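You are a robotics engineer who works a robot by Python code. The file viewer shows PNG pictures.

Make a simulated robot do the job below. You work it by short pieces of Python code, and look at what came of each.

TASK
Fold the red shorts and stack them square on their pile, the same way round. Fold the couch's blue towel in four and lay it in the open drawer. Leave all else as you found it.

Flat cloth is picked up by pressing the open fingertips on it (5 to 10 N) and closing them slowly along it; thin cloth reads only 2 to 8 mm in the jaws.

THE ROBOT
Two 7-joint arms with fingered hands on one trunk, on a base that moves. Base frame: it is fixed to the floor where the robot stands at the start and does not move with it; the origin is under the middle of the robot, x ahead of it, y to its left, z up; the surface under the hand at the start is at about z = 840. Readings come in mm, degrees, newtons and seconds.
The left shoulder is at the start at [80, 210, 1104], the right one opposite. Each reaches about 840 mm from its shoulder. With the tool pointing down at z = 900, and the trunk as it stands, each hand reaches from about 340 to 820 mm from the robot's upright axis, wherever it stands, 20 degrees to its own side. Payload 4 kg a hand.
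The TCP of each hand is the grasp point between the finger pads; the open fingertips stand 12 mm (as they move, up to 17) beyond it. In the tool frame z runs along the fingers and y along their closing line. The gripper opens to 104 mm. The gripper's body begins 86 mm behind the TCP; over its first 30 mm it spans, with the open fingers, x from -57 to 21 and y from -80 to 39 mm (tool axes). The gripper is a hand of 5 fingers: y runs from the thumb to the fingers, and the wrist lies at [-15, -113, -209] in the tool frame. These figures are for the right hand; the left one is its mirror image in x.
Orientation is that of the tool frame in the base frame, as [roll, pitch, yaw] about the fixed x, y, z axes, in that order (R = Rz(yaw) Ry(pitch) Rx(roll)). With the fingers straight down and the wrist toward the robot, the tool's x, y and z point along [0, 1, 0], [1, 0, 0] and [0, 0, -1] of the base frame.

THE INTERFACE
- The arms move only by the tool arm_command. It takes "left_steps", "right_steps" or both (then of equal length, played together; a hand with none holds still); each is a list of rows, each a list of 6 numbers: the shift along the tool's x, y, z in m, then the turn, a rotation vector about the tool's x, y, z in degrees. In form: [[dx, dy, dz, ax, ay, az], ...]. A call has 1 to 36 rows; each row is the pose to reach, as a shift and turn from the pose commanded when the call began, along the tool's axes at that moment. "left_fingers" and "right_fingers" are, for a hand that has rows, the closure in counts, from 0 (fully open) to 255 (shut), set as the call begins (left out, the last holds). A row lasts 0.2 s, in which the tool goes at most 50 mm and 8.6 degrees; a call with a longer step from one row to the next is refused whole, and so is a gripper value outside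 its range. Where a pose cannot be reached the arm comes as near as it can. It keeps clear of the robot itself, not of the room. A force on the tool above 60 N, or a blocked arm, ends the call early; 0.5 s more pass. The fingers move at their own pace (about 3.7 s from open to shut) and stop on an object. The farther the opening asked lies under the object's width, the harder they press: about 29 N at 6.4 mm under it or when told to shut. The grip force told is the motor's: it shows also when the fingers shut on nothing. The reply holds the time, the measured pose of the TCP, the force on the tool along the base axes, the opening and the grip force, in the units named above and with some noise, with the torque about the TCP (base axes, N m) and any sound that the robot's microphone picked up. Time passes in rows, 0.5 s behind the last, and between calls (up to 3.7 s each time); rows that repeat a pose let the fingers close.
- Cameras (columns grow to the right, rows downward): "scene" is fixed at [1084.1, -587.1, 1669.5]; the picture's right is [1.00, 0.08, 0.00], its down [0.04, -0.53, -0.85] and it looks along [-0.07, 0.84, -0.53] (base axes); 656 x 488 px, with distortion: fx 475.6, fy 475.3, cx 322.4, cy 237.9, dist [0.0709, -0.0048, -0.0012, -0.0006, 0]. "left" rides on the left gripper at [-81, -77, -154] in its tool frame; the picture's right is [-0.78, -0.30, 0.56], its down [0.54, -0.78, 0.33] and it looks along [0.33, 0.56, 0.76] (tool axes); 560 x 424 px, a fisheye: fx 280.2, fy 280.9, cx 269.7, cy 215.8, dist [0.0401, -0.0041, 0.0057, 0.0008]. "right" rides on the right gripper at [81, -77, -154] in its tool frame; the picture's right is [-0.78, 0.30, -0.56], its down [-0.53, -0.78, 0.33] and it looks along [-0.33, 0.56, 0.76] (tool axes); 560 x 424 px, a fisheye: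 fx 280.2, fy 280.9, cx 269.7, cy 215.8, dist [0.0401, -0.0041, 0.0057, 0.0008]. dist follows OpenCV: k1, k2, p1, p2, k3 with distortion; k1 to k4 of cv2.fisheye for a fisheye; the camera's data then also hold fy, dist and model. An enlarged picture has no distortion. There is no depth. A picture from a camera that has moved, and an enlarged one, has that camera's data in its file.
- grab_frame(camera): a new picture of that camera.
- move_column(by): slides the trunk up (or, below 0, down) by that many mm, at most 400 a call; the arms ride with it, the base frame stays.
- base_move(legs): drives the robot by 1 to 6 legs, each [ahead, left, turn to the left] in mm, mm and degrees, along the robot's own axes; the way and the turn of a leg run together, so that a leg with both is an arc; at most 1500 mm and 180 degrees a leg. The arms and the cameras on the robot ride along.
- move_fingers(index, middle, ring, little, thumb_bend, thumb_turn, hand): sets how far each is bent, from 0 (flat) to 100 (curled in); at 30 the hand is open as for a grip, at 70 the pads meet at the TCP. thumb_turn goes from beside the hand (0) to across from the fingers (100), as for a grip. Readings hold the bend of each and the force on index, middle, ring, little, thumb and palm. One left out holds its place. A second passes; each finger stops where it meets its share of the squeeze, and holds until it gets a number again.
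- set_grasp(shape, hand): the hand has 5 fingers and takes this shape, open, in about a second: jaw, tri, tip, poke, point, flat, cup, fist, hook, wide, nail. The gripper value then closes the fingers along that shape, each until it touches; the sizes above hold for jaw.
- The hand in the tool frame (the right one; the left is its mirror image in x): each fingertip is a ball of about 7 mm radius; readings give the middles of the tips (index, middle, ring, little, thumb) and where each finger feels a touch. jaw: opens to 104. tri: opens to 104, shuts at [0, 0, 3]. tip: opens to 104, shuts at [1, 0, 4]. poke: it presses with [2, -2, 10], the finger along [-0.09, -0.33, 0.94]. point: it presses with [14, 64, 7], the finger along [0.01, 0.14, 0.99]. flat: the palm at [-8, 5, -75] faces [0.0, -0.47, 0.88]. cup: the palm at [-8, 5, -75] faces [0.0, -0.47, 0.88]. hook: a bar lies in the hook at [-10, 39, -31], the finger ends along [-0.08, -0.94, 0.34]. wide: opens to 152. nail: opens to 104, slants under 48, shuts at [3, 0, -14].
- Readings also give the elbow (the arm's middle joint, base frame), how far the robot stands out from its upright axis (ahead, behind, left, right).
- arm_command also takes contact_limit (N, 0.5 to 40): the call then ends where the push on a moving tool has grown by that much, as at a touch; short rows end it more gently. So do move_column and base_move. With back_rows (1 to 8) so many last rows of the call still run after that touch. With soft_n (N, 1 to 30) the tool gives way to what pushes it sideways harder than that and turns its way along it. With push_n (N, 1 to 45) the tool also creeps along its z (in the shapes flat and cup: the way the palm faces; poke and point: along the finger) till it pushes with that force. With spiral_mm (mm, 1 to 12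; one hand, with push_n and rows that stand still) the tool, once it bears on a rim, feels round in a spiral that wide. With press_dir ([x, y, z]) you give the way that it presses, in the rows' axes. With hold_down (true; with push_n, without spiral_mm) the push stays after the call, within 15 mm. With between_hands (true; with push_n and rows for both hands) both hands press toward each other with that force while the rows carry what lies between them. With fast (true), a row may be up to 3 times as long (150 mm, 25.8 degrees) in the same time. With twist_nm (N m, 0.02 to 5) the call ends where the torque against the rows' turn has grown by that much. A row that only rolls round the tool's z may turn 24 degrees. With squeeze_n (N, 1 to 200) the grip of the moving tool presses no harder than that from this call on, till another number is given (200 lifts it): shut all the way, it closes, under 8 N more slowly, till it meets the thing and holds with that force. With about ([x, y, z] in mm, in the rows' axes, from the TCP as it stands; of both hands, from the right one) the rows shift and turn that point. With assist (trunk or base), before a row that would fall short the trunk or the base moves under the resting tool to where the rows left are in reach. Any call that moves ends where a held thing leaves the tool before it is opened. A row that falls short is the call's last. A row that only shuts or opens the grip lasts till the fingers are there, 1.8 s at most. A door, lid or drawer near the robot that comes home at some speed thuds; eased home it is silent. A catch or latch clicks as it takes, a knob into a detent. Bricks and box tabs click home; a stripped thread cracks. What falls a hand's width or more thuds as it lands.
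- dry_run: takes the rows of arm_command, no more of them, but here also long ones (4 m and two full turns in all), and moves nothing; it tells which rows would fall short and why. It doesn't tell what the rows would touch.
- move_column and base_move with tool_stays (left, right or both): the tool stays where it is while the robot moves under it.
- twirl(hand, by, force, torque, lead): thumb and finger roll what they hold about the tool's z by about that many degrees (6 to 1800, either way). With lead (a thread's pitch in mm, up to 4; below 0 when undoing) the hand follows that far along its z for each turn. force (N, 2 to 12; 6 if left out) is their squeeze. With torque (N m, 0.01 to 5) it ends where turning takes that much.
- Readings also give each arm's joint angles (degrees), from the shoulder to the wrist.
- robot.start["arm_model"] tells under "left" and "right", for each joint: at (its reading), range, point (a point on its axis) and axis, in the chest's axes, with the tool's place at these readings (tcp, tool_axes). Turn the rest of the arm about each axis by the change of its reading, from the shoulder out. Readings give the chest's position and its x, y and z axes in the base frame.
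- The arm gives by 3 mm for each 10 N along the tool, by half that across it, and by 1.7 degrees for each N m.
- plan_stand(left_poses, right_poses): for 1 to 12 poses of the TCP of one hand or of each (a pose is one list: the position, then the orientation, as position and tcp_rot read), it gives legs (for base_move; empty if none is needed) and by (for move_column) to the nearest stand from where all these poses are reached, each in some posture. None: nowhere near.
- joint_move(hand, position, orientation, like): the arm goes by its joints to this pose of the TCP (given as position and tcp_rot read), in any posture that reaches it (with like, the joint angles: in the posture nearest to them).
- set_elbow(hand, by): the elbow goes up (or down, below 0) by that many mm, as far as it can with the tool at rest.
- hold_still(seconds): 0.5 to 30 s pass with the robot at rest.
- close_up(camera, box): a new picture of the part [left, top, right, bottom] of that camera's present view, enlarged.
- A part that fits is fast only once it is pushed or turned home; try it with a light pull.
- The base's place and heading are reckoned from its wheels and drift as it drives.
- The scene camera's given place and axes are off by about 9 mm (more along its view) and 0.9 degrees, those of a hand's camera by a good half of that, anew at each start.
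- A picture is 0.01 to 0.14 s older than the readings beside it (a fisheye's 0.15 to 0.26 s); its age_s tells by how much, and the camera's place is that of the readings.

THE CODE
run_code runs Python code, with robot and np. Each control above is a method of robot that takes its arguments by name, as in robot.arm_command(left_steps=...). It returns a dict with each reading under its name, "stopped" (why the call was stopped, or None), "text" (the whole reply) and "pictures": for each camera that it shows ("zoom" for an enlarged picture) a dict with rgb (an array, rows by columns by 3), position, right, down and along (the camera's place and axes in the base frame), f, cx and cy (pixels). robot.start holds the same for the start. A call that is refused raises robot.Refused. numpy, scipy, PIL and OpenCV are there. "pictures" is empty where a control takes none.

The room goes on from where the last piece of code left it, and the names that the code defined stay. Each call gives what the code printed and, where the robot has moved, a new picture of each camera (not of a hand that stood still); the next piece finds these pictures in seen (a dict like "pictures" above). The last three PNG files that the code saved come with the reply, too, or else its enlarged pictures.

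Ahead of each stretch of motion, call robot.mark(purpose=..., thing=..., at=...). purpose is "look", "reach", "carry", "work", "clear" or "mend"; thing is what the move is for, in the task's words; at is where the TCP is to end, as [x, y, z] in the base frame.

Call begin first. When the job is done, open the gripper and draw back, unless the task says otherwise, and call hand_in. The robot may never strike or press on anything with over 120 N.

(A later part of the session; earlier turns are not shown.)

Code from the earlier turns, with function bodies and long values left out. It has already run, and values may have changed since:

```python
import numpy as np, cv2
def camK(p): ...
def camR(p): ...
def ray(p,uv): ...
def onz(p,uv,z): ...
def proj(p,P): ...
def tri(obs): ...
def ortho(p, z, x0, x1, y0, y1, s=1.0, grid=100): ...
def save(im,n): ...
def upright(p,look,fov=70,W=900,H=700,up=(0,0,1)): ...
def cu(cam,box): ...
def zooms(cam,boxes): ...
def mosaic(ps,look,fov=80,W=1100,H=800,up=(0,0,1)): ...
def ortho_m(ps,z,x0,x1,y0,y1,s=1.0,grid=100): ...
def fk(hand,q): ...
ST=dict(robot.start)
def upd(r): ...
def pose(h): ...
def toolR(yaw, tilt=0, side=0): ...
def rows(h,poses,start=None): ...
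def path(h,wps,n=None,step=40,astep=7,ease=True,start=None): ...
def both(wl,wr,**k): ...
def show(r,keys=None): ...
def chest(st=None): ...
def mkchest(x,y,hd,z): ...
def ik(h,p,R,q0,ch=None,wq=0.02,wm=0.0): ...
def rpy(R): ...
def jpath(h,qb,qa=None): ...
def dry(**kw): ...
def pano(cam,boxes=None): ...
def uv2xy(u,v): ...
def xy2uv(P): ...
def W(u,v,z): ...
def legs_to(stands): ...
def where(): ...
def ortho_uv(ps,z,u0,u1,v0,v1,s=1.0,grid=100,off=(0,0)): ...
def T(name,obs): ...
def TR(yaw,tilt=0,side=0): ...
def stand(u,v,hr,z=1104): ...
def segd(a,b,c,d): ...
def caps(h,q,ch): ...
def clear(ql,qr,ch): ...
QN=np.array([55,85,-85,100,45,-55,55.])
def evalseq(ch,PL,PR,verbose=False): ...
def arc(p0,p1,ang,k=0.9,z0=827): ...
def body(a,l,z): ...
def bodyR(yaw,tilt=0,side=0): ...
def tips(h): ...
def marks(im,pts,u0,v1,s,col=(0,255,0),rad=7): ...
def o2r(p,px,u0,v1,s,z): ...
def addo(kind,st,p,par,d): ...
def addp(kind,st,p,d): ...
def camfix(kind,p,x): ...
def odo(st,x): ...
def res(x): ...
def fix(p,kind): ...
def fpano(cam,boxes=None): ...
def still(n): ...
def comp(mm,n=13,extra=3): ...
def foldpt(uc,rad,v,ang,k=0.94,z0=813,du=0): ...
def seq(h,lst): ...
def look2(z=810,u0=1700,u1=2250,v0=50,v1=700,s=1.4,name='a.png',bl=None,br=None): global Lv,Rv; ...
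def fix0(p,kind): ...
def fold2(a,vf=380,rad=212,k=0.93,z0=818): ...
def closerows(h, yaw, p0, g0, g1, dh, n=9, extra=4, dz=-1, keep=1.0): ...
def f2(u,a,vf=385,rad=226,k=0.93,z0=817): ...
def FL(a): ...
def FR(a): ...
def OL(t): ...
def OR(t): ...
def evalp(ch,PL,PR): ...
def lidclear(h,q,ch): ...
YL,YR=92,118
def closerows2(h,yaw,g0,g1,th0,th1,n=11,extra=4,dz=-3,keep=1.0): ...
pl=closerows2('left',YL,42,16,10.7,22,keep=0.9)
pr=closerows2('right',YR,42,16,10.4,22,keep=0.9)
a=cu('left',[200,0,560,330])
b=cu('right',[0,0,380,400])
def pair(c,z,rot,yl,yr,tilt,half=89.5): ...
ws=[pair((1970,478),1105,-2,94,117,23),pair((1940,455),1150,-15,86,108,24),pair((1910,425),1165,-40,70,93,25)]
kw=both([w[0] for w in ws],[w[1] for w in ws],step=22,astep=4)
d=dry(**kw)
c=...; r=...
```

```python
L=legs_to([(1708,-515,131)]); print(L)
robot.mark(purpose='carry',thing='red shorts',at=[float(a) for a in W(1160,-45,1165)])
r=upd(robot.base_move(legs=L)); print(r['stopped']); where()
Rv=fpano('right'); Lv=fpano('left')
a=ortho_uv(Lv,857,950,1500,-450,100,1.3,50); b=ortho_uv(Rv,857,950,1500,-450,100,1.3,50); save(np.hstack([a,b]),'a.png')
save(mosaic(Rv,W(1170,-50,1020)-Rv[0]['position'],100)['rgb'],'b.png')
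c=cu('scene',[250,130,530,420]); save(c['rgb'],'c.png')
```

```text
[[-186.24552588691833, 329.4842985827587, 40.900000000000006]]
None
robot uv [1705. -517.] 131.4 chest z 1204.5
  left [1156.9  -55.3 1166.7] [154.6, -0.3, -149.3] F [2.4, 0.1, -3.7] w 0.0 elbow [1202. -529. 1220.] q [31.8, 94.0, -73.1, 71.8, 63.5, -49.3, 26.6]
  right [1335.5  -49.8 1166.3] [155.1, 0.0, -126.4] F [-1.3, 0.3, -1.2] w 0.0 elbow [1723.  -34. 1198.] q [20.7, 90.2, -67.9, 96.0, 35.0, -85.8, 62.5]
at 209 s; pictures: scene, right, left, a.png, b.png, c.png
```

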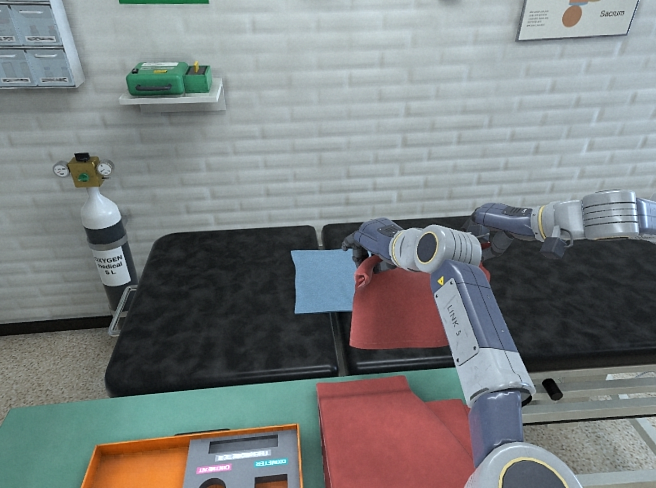

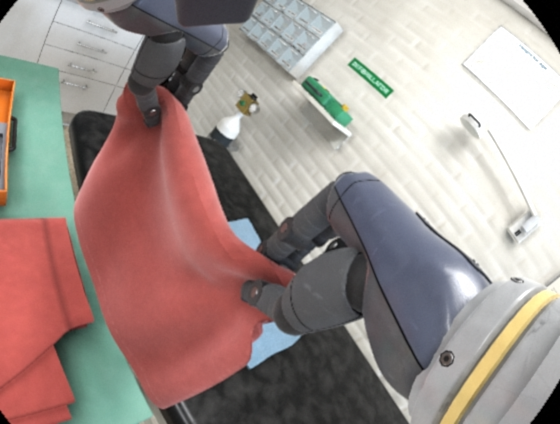

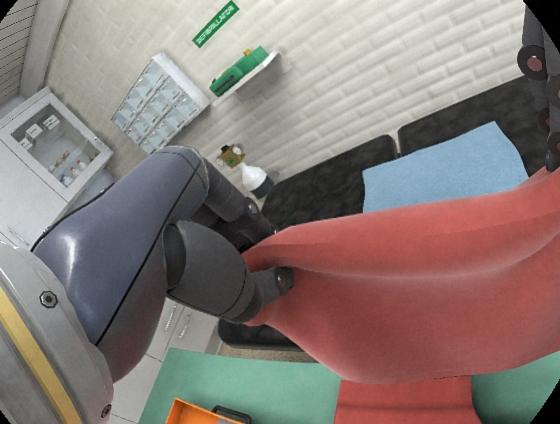

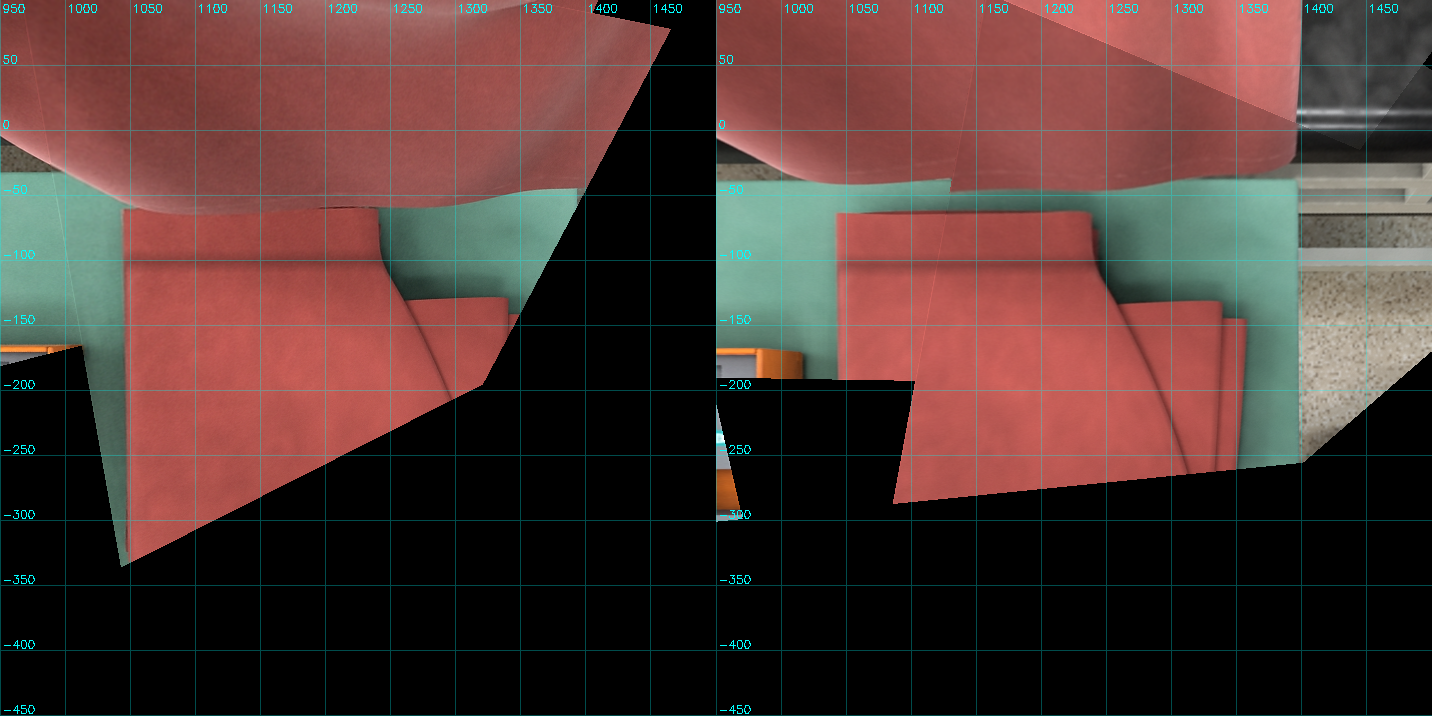

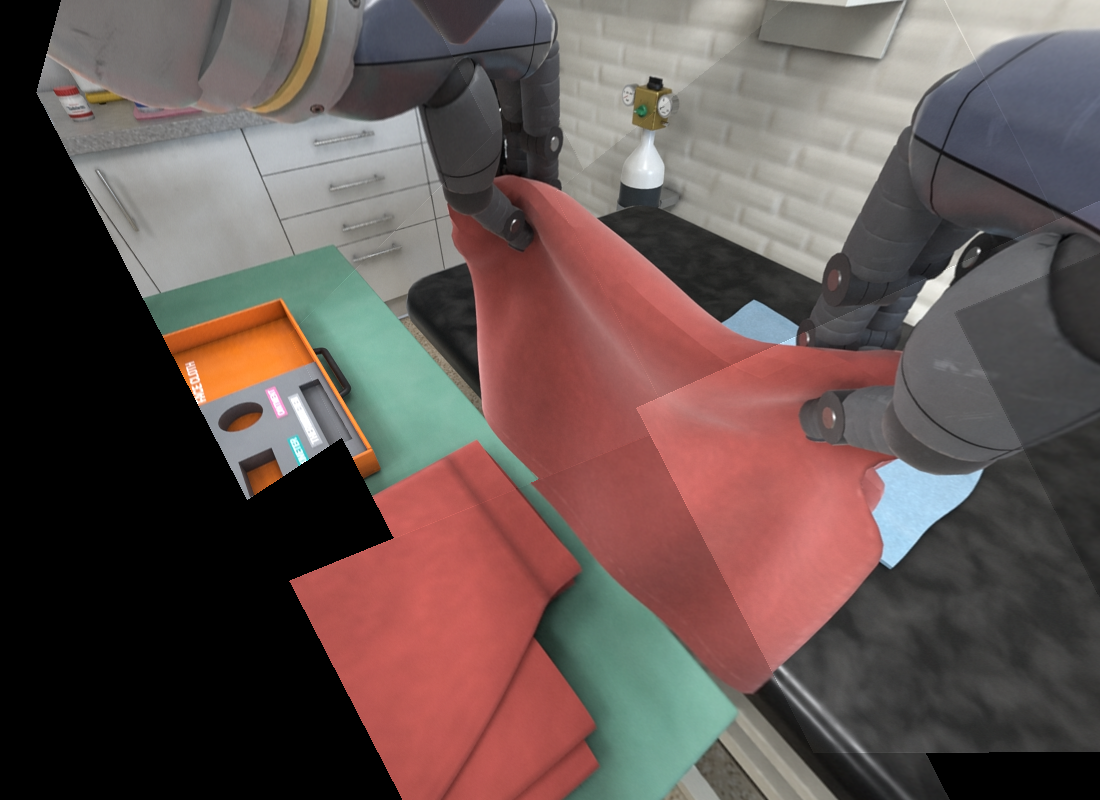

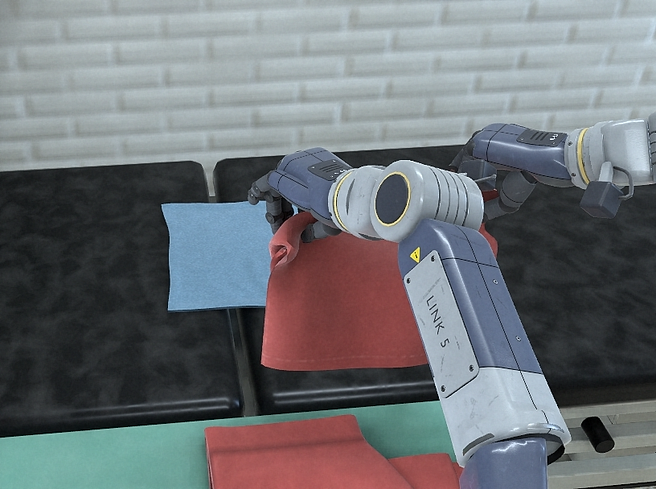

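```python
def onv(p,uv,v):
    r=ray(p,uv); o=np.array(p['position']); ro=xy2uv(r); oo=xy2uv(o); t=(v-oo[1])/ro[:,1]; return oo+ro*t[:,None]
cs=fix(c,'scene'); print(xy2uv(cs['position']).round(),xy2uv(Rv[0]['position']).round(),xy2uv(Lv[0]['position']).round())
for v in (-75,-60,-45): print(v,onv(cs,[(262,364),(400,366),(275,250),(290,214)],v).round())
T('hem inner corner',[(cs,(262,364)),(Rv[0],(75,212))])
print(proj(cs,tips('left')).round())
a=cu('scene',[335,245,415,365]); b=cu('right',[40,60,200,260]); c2=cu('right',[130,260,330,424])
```

```text
[1004. -755. 1668.] [1372. -199. 1277.] [1279. -148. 1266.]
-75 [[1118.  -75.  975.]
 [1287.  -75.  953.]
 [1128.  -75. 1142.]
 [1143.  -75. 1188.]]
-60 [[1120.  -60.  959.]
 [1293.  -60.  938.]
 [1131.  -60. 1131.]
 [1146.  -60. 1177.]]
-45 [[1123.  -45.  944.]
 [1299.  -45.  922.]
 [1134.  -45. 1119.]
 [1149.  -45. 1167.]]
hem inner corner [1120.  -81.  974.] [5.6, 5.6]
[[302. 217.]
 [286. 223.]
 [276. 225.]
 [252. 195.]
 [304. 230.]]
at 209 s; pictures: 524_zoom.png, 525_zoom.png, 526_zoom.png
```

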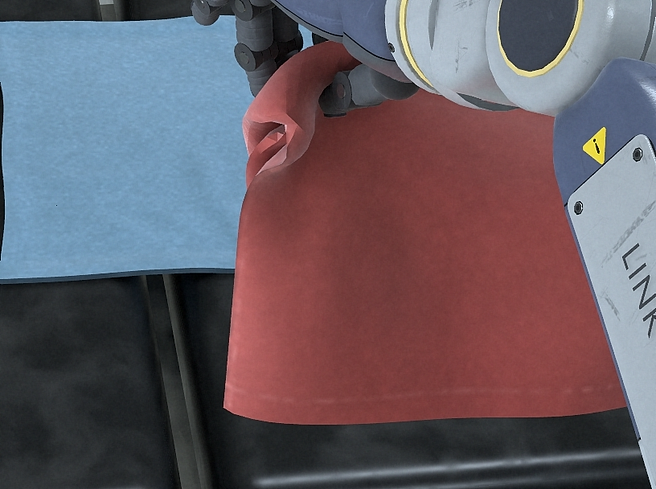

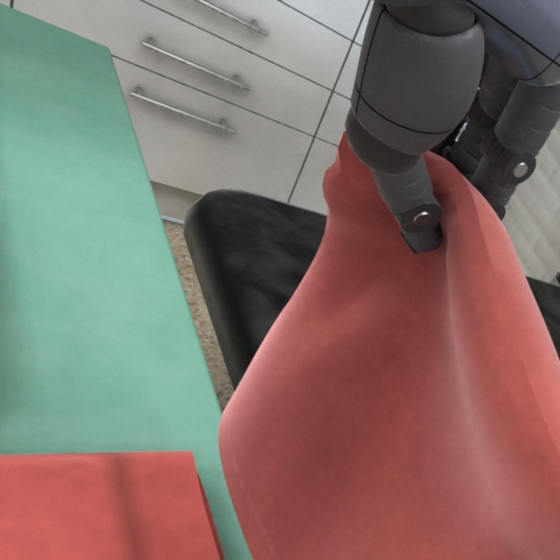

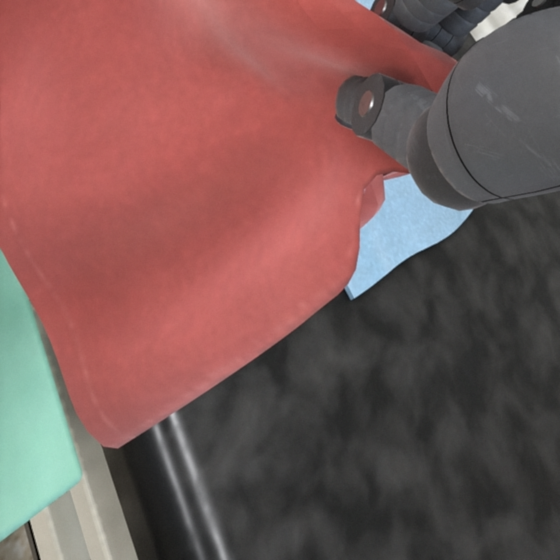

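```python
def pp(v,z,t,uc=1182,yl=107,yr=131): return pair((uc,v),z,0,yl,yr,t)
ws=[pp(-35,1135,25,1200,111,134),pp(-38,1097,25),pp(-100,1042,25),pp(-170,987,26),pp(-240,932,27),pp(-278,905,28)]
kw=both([w[0] for w in ws],[w[1] for w in ws],step=17,astep=4); d=dry(**kw); print(len(kw['left_steps']),d)
print(evalp(chest(),[w[0] for w in ws],[w[1] for w in ws]))
if d.startswith('every'):
    robot.mark(purpose='carry',thing='red shorts',at=[float(a) for a in ws[-1][0][0]])
    r=upd(robot.arm_command(**kw)); print(r['stopped']); where()
    look2(z=868,u0=950,u1=1450,v0=-450,v1=50,s=1.4)
    c=cu('scene',[280,320,520,488]); save(c['rgb'],'b.png')
```

```text
29 every row is in reach
{'err': 0, 'el': 53.5, 'clear': 52, 'lid': 56, 'marg': 19.1}
None
robot uv [1705. -517.] 131.4 chest z 1204.7
  left [1092.6 -278.4  905.7] [151.9, 0.2, -153.7] F [0.8, 0.3, -0.5] w 0.0 elbow [1293. -732. 1027.] q [77.7, 53.8, -87.2, 86.1, 85.2, -29.4, -35.1]
  right [1271.9 -278.5  905.2] [151.8, -0.1, -130.0] F [-1.0, 1.9, 1.1] w 0.0 elbow [1588. -175. 1067.] q [-19.7, 62.4, -92.4, 78.5, -0.8, -96.4, 101.4]
at 216 s; pictures: scene, right, left, a.png, b.png
```

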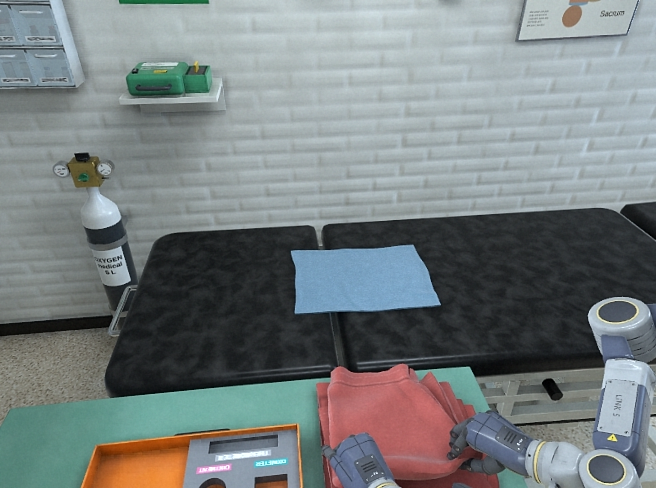

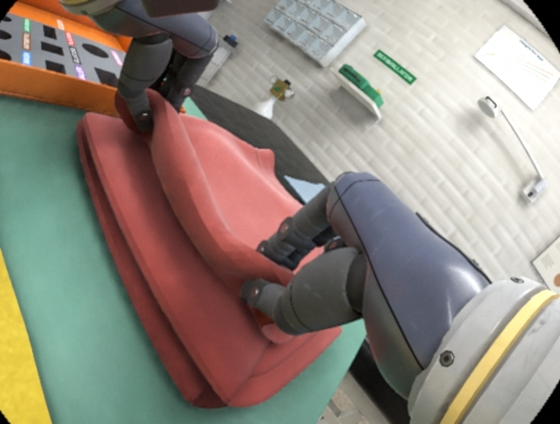

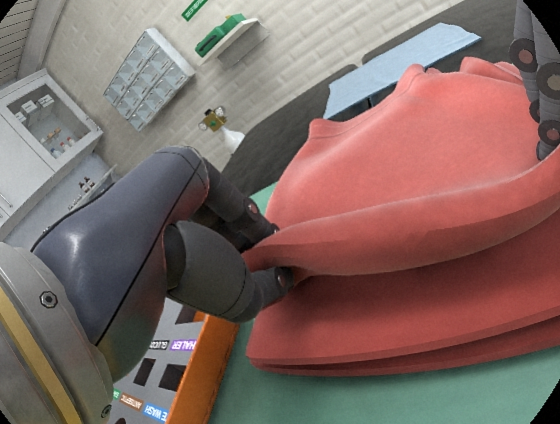

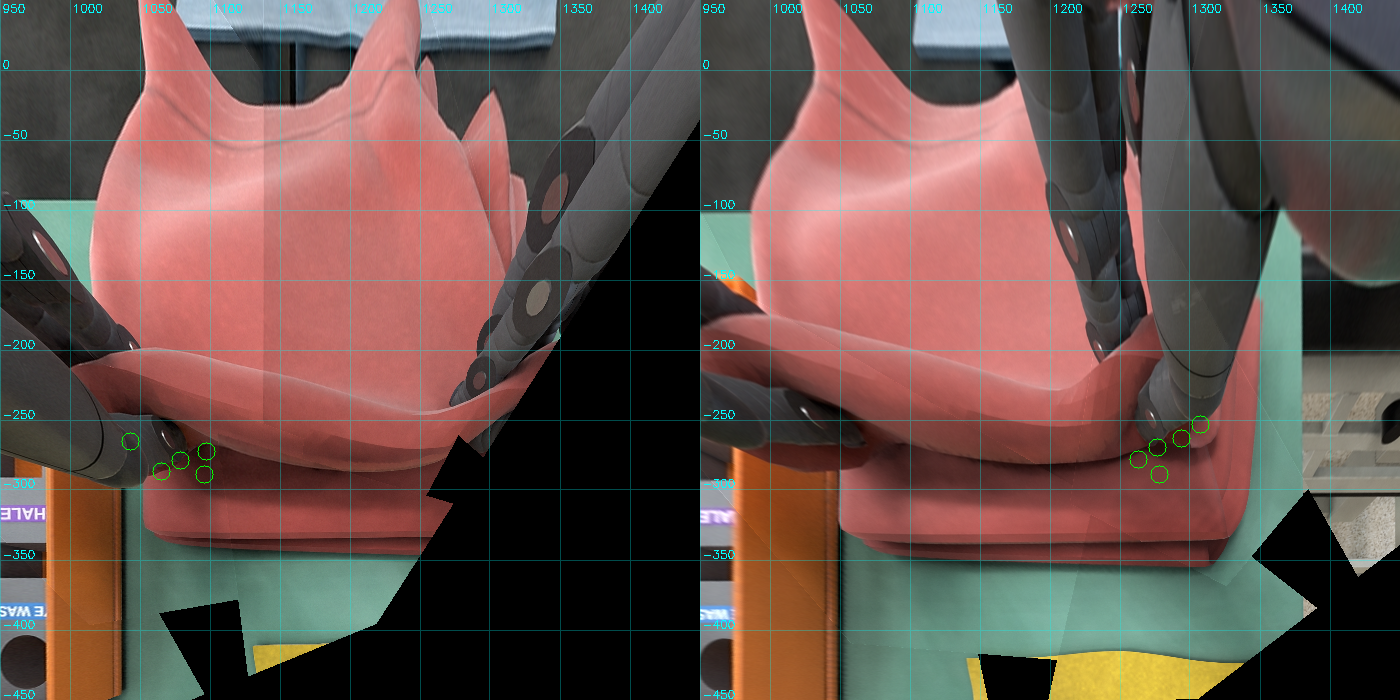

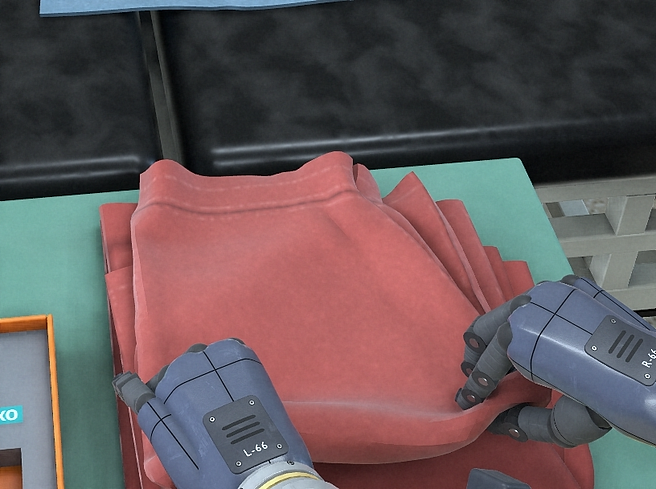

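```python
cs=fix(c,'scene')
print('pile wL',xy2uv(onz(cs,[(100,205)],857)).round())
for z in (872,885,900): print(z,xy2uv(onz(cs,[(140,175),(250,176),(345,152),(413,172),(460,200),(106,272),(140,330)],z)).round()[:,:2].tolist())
T('waist corner L',[(cs,(160,160)),(Lv[0],(316,120)),(Rv[0],(266,149))])
T('waist corner R',[(cs,(338,152)),(Lv[0],(415,64))])
print('pile fold',xy2uv(onz(Rv[0],[(92,140),(140,270),(215,390)],852)).round(),xy2uv(onz(Lv[0],[(260,355),(400,358),(550,330)],852)).round())
```

```text
pile wL [[1049.  -62.  857.]]
872 [[1082.0, -49.0], [1167.0, -58.0], [1247.0, -42.0], [1295.0, -68.0], [1322.0, -98.0], [1048.0, -136.0], [1067.0, -186.0]]
885 [[1081.0, -60.0], [1165.0, -70.0], [1243.0, -54.0], [1290.0, -79.0], [1317.0, -109.0], [1047.0, -146.0], [1066.0, -195.0]]
900 [[1079.0, -73.0], [1162.0, -83.0], [1238.0, -67.0], [1284.0, -92.0], [1311.0, -122.0], [1046.0, -158.0], [1065.0, -206.0]]
waist corner L [1095.  -68.  904.] [2.9, 5.8, 7.4]
waist corner R [1233.  -71.  906.] [1.2, 1.2]
pile fold [[1074. -320.  852.]
 [1222. -326.  852.]
 [1317. -323.  852.]] [[1051. -319.  852.]
 [1158. -330.  852.]
 [1236. -333.  852.]]
at 216 s; pictures: none, as the robot has not moved
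```

```python
robot.mark(purpose='carry',thing='red shorts',at=[float(a) for a in W(1091,-291,889)])
w=pp(-291,889,29,1180.5)
r=upd(robot.arm_command(**both([w[0]],[w[1]],step=8))); print(r['stopped']); where()
seqs=[pp(v,z,29,1180.5) for v,z in ((-291,889),(-292,890),(-294,891),(-297,892),(-300,893),(-303,894),(-306,896),(-309,899),(-312,906),(-315,920),(-316,942),(-314,968),(-308,995),(-300,1015),(-295,1025))]
kw=dict(left_steps=rows('left',[s[0] for s in seqs]),right_steps=rows('right',[s[1] for s in seqs])); d=dry(**kw); print(d)
if d.startswith('every'):
    robot.mark(purpose='clear',thing='red shorts',at=[float(a) for a in seqs[-1][0][0]])
    r=upd(robot.arm_command(left_fingers=120,right_fingers=120,**kw)); print(r['stopped']); where()
    look2(z=872,u0=950,u1=1450,v0=-450,v1=50,s=1.4)
    c=cu('scene',[280,320,520,488]); save(c['rgb'],'b.png')
```

```text
None
robot uv [1705. -517.] 131.4 chest z 1204.5
  left [1093.1 -288.9  894.1] [150.5, -0.3, -154.3] F [-0.3, 5.1, 8.4] w 0.0 elbow [1309. -735. 1012.] q [80.3, 50.3, -86.7, 84.9, 90.1, -30.3, -44.7]
  right [1271.3 -288.3  892.7] [150.9, 0.3, -130.3] F [-0.1, 4.9, 7.9] w 0.0 elbow [1581. -187. 1064.] q [-22.8, 61.9, -93.6, 75.1, -1.0, -96.5, 103.7]
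every row is in reach
None
robot uv [1705. -517.] 131.4 chest z 1204.8
  left [1089.  -296.1 1019.5] [151.6, 0.2, -153.8] F [0.6, -1.3, -1.9] w 55.6 elbow [1266. -755. 1088.] q [79.4, 67.8, -80.4, 94.7, 87.5, -37.3, -20.9]
  right [1269.3 -297.  1021.1] [151.3, -0.2, -129.6] F [-0.7, 0.3, 0.0] w 55.6 elbow [1562. -176. 1118.] q [-22.6, 73.7, -83.2, 85.2, 6.8, -106.4, 92.0]
at 222 s; pictures: scene, right, left, a.png, b.png
```

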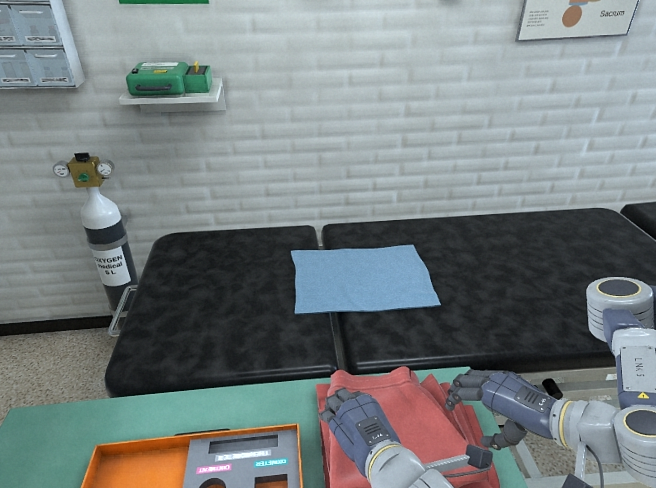

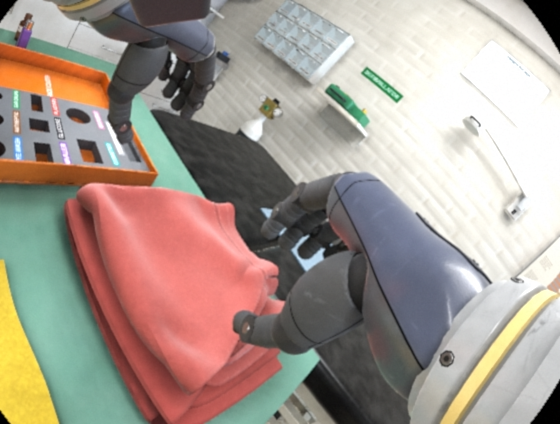

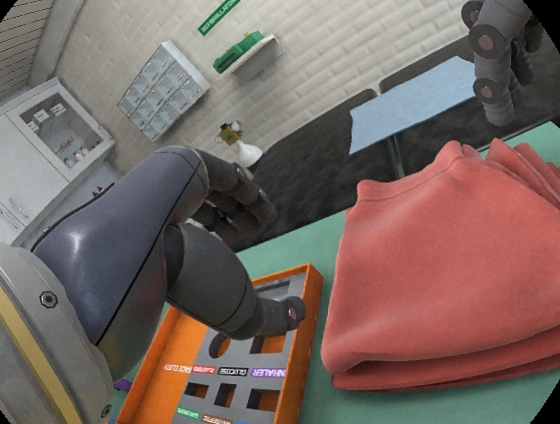

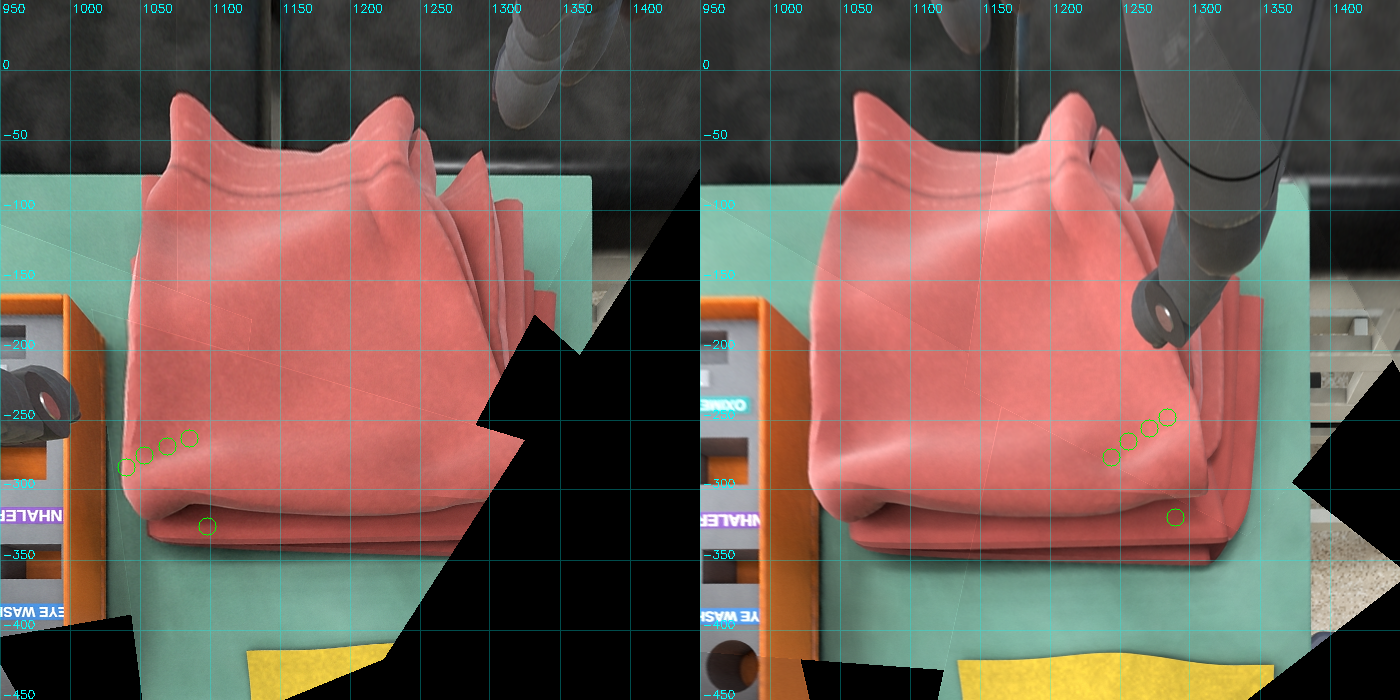

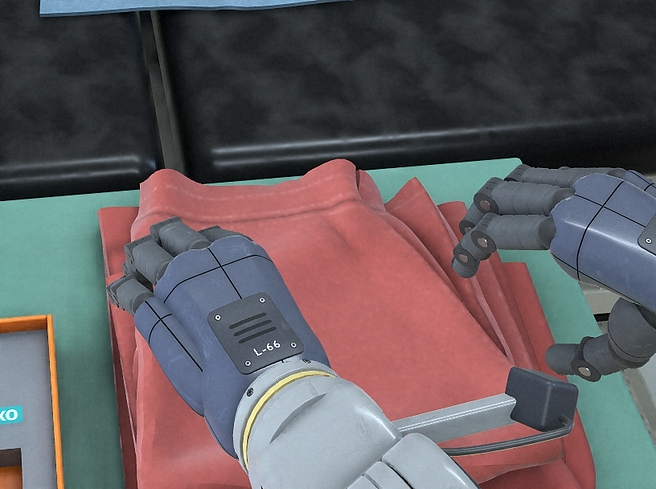

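```python
a=cu('right',[50,170,300,424]); b=cu('left',[310,110,560,400]); c=cu('scene',[310,355,470,440])
save(np.hstack([a['rgb'],b['rgb']]),'a.png'); save(c['rgb'],'b.png')
Lf,Rf_=Lv[0],Rv[0]
T('waist corner L',[(Lf,(364,181)),(Rf_,(231,204))])
T('fold left end',[(Lf,(330,370)),(Rf_,(80,196))])
T('waist mid',[(Lf,(408,177)),(Rf_,(245,243))])
```

```text
waist corner L [1108. -101.  921.] [1.2, 1.2]
fold left end [1051. -316.  870.] [0.1, 0.1]
waist mid [1156.  -60.  873.] [0.4, 0.4]
at 222 s; pictures: a.png, b.png
```

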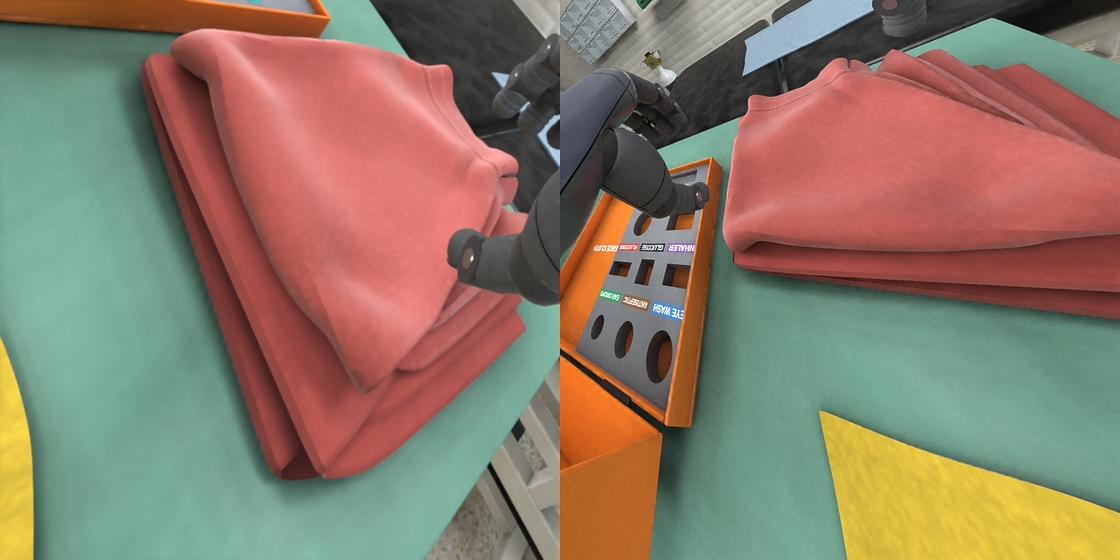

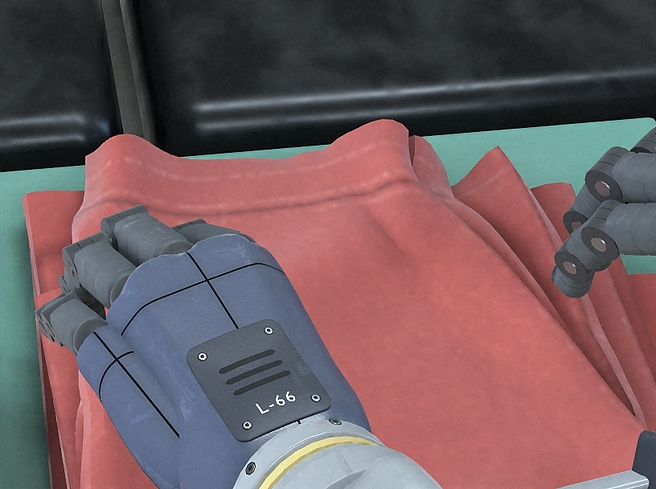

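```python
def evalq(ch,PL,PR,v=False):
    ql=QN.copy(); qr=QN.copy(); w=dict(err=0,el=99,clear=999,marg=99)
    for (pl,Rl),(pr,Rr) in zip(PL,PR):
        a=ik('left',pl,Rl,0.6*ql+0.4*QN,ch,wm=0.6); b=ik('right',pr,Rr,0.6*qr+0.4*QN,ch,wm=0.6); ql,qr=a['q'],b['q']
        cl=round(clear(ql,qr,ch))
        if v: print(a['q'],a['err'],xy2uv(a['elbow']).round(),'|',b['q'],b['err'],xy2uv(b['elbow']).round(),cl)
        w=dict(err=max(w['err'],a['err'],b['err']),el=float(min(w['el'],ql[3],qr[3])),clear=min(w['clear'],cl),marg=min(w['marg'],a['margin'],b['margin']))
    return w
PL=[(W(1400,240,814),TR(20)),(W(1580,160,870),TR(25)),(W(1760,155,960),TR(25,5)),(W(1670,155,1000),TR(25,10)),(W(1485,155,830),TR(25,25))]
PR=[(W(1400,495,814),TR(152)),(W(1580,415,870),TR(152)),(W(1760,410,960),TR(152,5)),(W(1670,410,1000),TR(152)),(W(1485,410,830),TR(155,-15))]
for u,hr,z in ((1710,125,1085),(1710,132,1085),(1730,132,1085),(1730,138,1085),(1760,138,1085)):
    print(u,hr,evalq(stand(u,-240,hr,z),PL,PR))
evalq(stand(1715,-240,131,1085),PL,PR,True)
```

```text
1710 125 {'err': 9.4, 'el': 3.0, 'clear': 77, 'marg': 1.0}
1710 132 {'err': 0.1, 'el': 17.7, 'clear': 50, 'marg': 15.7}
1730 132 {'err': 0.2, 'el': 5.7, 'clear': 65, 'marg': 3.7}
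1730 138 {'err': 9.5, 'el': 3.0, 'clear': 42, 'marg': 1.0}
1760 138 {'err': 18.2, 'el': 3.0, 'clear': 67, 'marg': 1.0}
[ -9.   77.  -55.8  23.3  90.6 -86.3 -83.9] 0.1 [1340.  -81. 1008.] | [ 13.6  80.9 -59.5  11.8  76.2 -54.  -30.7] 0.1 [1704.  227. 1028.] 90
[ -1.3  71.9 -67.3  76.9  87.3 -75.9 -34.5] 0.0 [1312. -112.  986.] | [ 59.7  74.2 -71.1  78.6  74.8 -68.   -7.7] 0.0 [1934.  223.  997.] 92
[-23.3  84.9 -67.3  73.9  86.8 -68.9 -12. ] 0.0 [1399.  -39. 1052.] | [ 84.6  76.  -57.2  85.2  90.2 -82.8 -25.7] 0.0 [2034.  156. 1001.] 57
[ -8.8  84.5 -61.3  79.4  95.  -72.6 -20.5] 0.0 [1334.  -76. 1048.] | [ 69.8  86.8 -59.2  80.2  88.9 -83.6 -12.2] 0.0 [1982.  211. 1058.] 105
[ 16.2  53.8 -59.4  70.4 102.1 -75.1 -68.7] 0.0 [1299. -205.  901.] | [ 32.9  80.1 -75.   50.6  76.  -73.4  -8.7] 0.0 [1802.  252. 1028.] 135
at 222 s; pictures: none, as the robot has not moved
```

```python
L=legs_to([(1706,-243,130)]); print(L)
robot.mark(purpose='reach',thing='blue towel',at=[float(a) for a in W(1400,490,1000)])
r=upd(robot.base_move(legs=L)); print(r['stopped']); where()
wl=[(W(1260,90,1010),TR(75,15)),(W(1398,240,1000),TR(40,0))]; wr=[(W(1370,290,1015),TR(138,15)),(W(1400,488,1000),TR(148,0))]
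kw=both(wl,wr,step=36); d=dry(**kw); print(len(kw['left_steps']),d)
if d.startswith('every') and r['stopped'] is None:
    r=upd(robot.arm_command(left_fingers=140,right_fingers=140,**kw)); print(r['stopped']); where()
    look2(z=806,u0=950,u1=1550,v0=120,v1=620,s=1.25)
```

```text
[[207.266446898101, -179.78700803107841, -1.4000000000000057]]
None
robot uv [1695. -241.] 130.0 chest z 1204.8
  left [1088.5   -1.2 1018.6] [151.7, 0.1, -155.2] F [0.2, -1.5, -0.9] w 55.6 elbow [1256. -466. 1088.] q [79.3, 67.7, -80.5, 94.7, 87.3, -37.2, -20.7]
  right [1268.1   -6.2 1020.3] [151.4, -0.2, -130.9] F [0.4, 1.2, -0.9] w 55.6 elbow [1564.  107. 1118.] q [-22.5, 73.6, -83.2, 85.2, 6.8, -106.3, 92.0]
18 every row is in reach
None
robot uv [1695. -241.] 130.0 chest z 1204.2
  left [1397.5  240.2 1000.1] [179.8, -0.2, 138.9] F [1.1, 0.5, -0.9] w 46.9 elbow [1258. -121. 1176.] q [6.2, 85.3, -78.5, 52.1, 106.2, -69.9, -48.7]
  right [1401.   488.9 1001.2] [180.0, 0.0, -113.0] F [-0.1, 0.2, -0.3] w 46.5 elbow [1733.  244. 1167.] q [21.8, 84.4, -65.3, 30.6, 74.0, -61.0, -13.8]
at 229 s; pictures: scene, right, left, a.png
```

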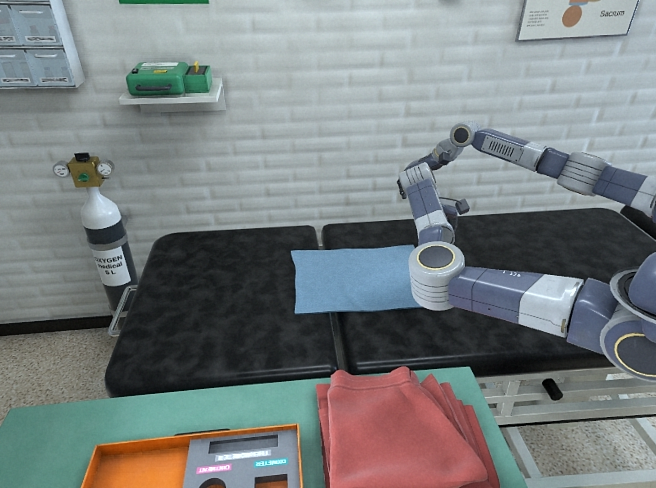

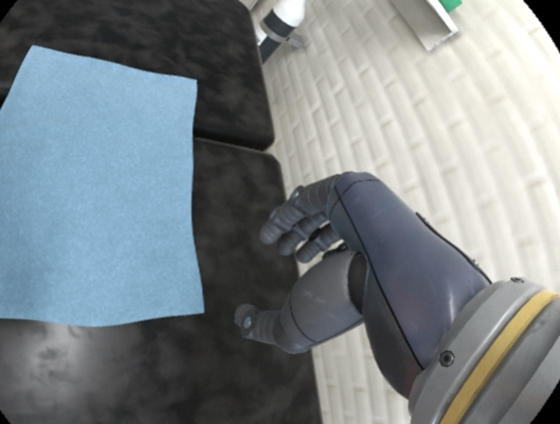

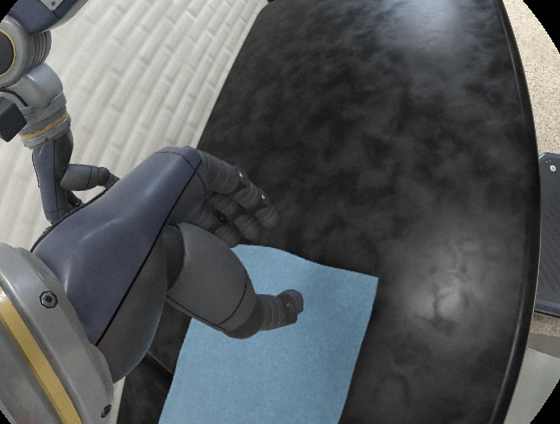

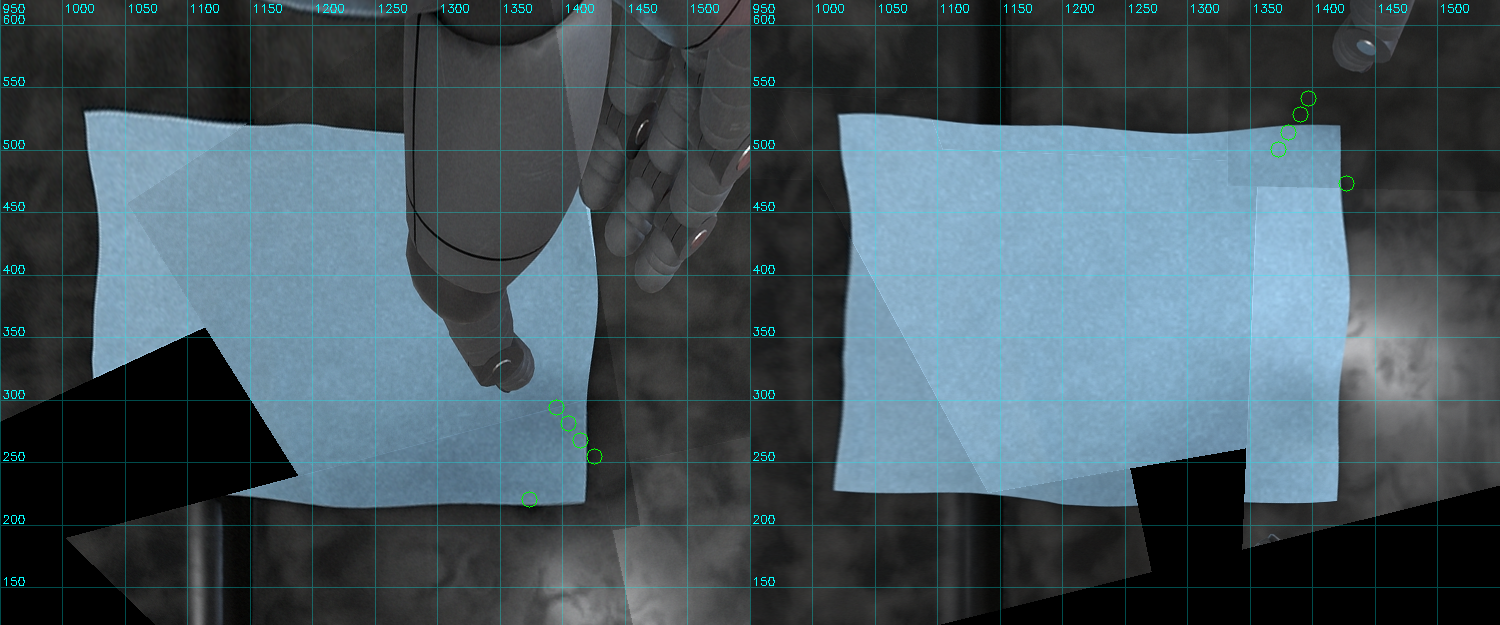

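```python
gl,gr=(1403,250),(1402,482)
robot.mark(purpose='reach',thing='blue towel',at=[float(a) for a in W(*gr,815)])
r=upd(robot.move_column(by=-115)); print(r['stopped'])
kw=both([(W(1402,248,852),TR(24,-3)),(W(*gl,826),TR(20,-4))],[(W(1402,483,852),TR(153,3)),(W(*gr,826),TR(155,4))],step=16,astep=5); d=dry(**kw); print(d)
print(dry(**both([(W(*gl,810),TR(20,-4))],[(W(*gr,810),TR(155,4))])))
if d.startswith('every'):
    r=upd(robot.arm_command(**kw)); print(r['stopped'])
    r=upd(robot.arm_command(left_steps=still(8),right_steps=still(8),push_n=6)); print(r['stopped']); where(); print(xy2uv(tips('left')).round(),xy2uv(tips('right')).round())
    a=cu('left',[170,130,400,360]); b=cu('right',[150,130,380,360]); save(np.hstack([a['rgb'],b['rgb']]),'a.png')
```

```text
None
every row is in reach
every row is in reach
None
None
robot uv [1695. -241.] 130.0 chest z 1089.5
  left [1403.6  250.1  814.2] [-176.5, 0.0, 119.3] F [1.0, 0.8, 6.1] w 46.9 elbow [1315.  -74. 1037.] q [-8.1, 80.8, -76.5, 27.1, 106.6, -80.0, -78.8]
  right [1400.   480.8  814. ] [176.1, 0.1, -106.0] F [0.2, 0.2, 7.0] w 46.5 elbow [1746.  237. 1004.] q [23.6, 75.2, -63.7, 31.8, 76.6, -52.5, -26.1]
[[1434.  255.  809.]
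 [1429.  271.  808.]
 [1424.  287.  812.]
 [1420.  302.  824.]
 [1374.  240.  812.]] [[1370.  489.  812.]
 [1376.  503.  812.]
 [1384.  519.  816.]
 [1390.  533.  828.]
 [1428.  469.  809.]]
at 235 s; pictures: scene, right, left, a.png
```

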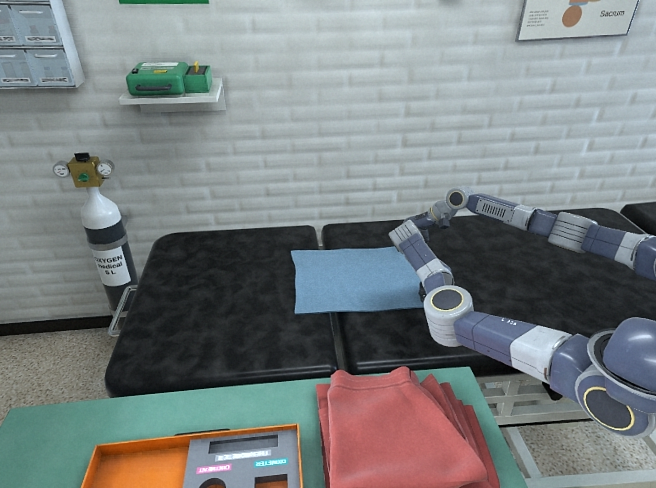

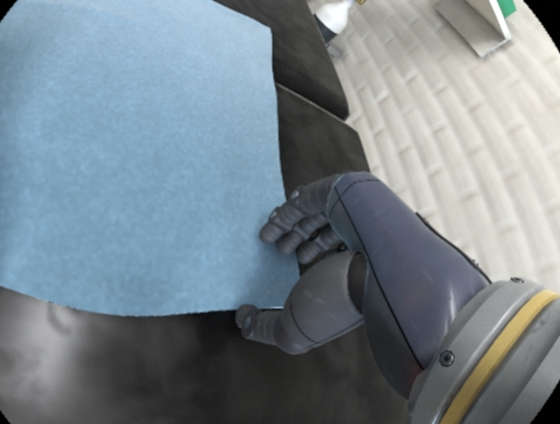

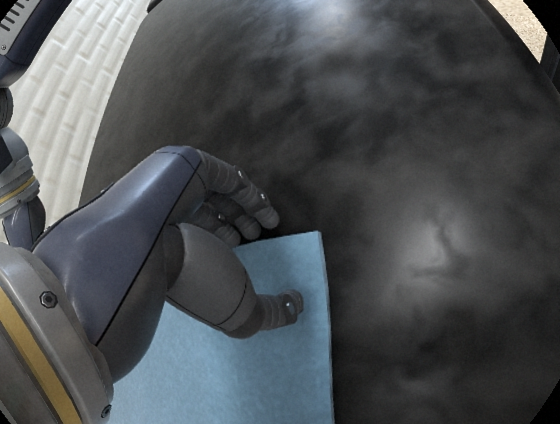

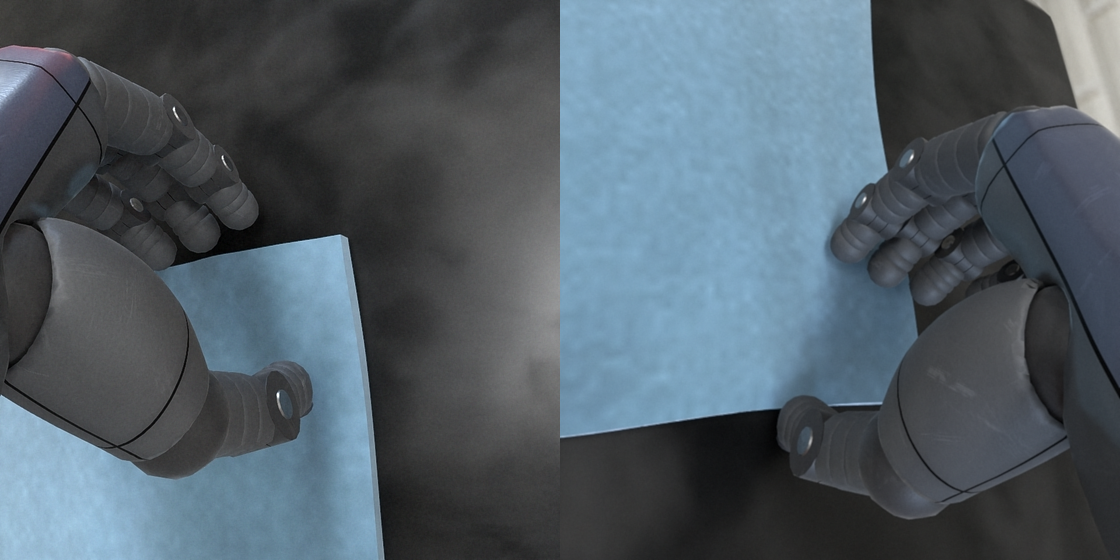

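```python
def closerows3(h,yaw,g0,g1,th0,th1,n=8,extra=4,dz=-2,keep=1.0):
    p0=xy2uv(ST[h+'_position']); d=np.array([np.cos(np.radians(yaw)),np.sin(np.radians(yaw))]); out=[]
    for i in range(n+extra):
        t=min(1,(i+1)/n); g=g0+(g1-g0)*t
        out.append((W(*(p0[:2]+d*keep*(g0-g)),p0[2]+dz*t),TR(yaw,th0+(th1-th0)*t*t)))
    return out
pl=closerows3('left',20,30,10,-3.6,-7,keep=-0.6); pr=closerows3('right',155,30,10,4,10,keep=0.8)
kw=dict(left_steps=rows('left',pl),right_steps=rows('right',pr)); d=dry(**kw); print(d)
robot.mark(purpose='work',thing='blue towel',at=[float(a) for a in pr[-1][0]])
r=upd(robot.arm_command(left_fingers=255,right_fingers=255,push_n=7,**kw)); print(r['stopped']); where()
for h in('left','right'): print(ST[h+'_fingertips'],ST[h+'_gripper_force'],xy2uv(tips(h)).round())
a=cu('left',[170,130,400,360]); b=cu('right',[150,130,380,360]); save(np.hstack([a['rgb'],b['rgb']]),'a.png')
```

```text
every row is in reach
None
robot uv [1695. -241.] 130.0 chest z 1089.5
  left [1394.5  247.4  814.6] [-172.8, -0.1, 119.0] F [2.7, 2.5, 7.6] w 0.0 elbow [1316.  -71. 1042.] q [-8.5, 81.7, -77.7, 26.9, 104.5, -80.8, -78.1]
  right [1386.8  487.3  814.8] [169.9, -0.1, -106.0] F [1.6, -0.7, 5.6] w 0.0 elbow [1749.  233.  991.] q [24.3, 72.6, -61.2, 33.2, 77.5, -46.8, -29.0]
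[[-6.0, 8.2, 4.8], [12.3, 3.0, 5.3], [28.2, 0.0, 1.5], [41.5, 1.7, -11.0], [0.3, -13.1, 4.4]] 0.7 [[1404.  244.  809.]
 [1392.  260.  809.]
 [1385.  274.  813.]
 [1383.  287.  825.]
 [1382.  243.  812.]]
[[7.4, 3.0, 3.9], [-10.5, 1.1, 4.4], [-27.7, -0.3, -0.3], [-42.5, 2.3, -12.6], [1.3, -11.8, 3.9]] 29.0 [[1380.  482.  811.]
 [1390.  498.  811.]
 [1399.  512.  815.]
 [1405.  526.  828.]
 [1396.  481.  809.]]
at 238 s; pictures: scene, right, left, a.png
```

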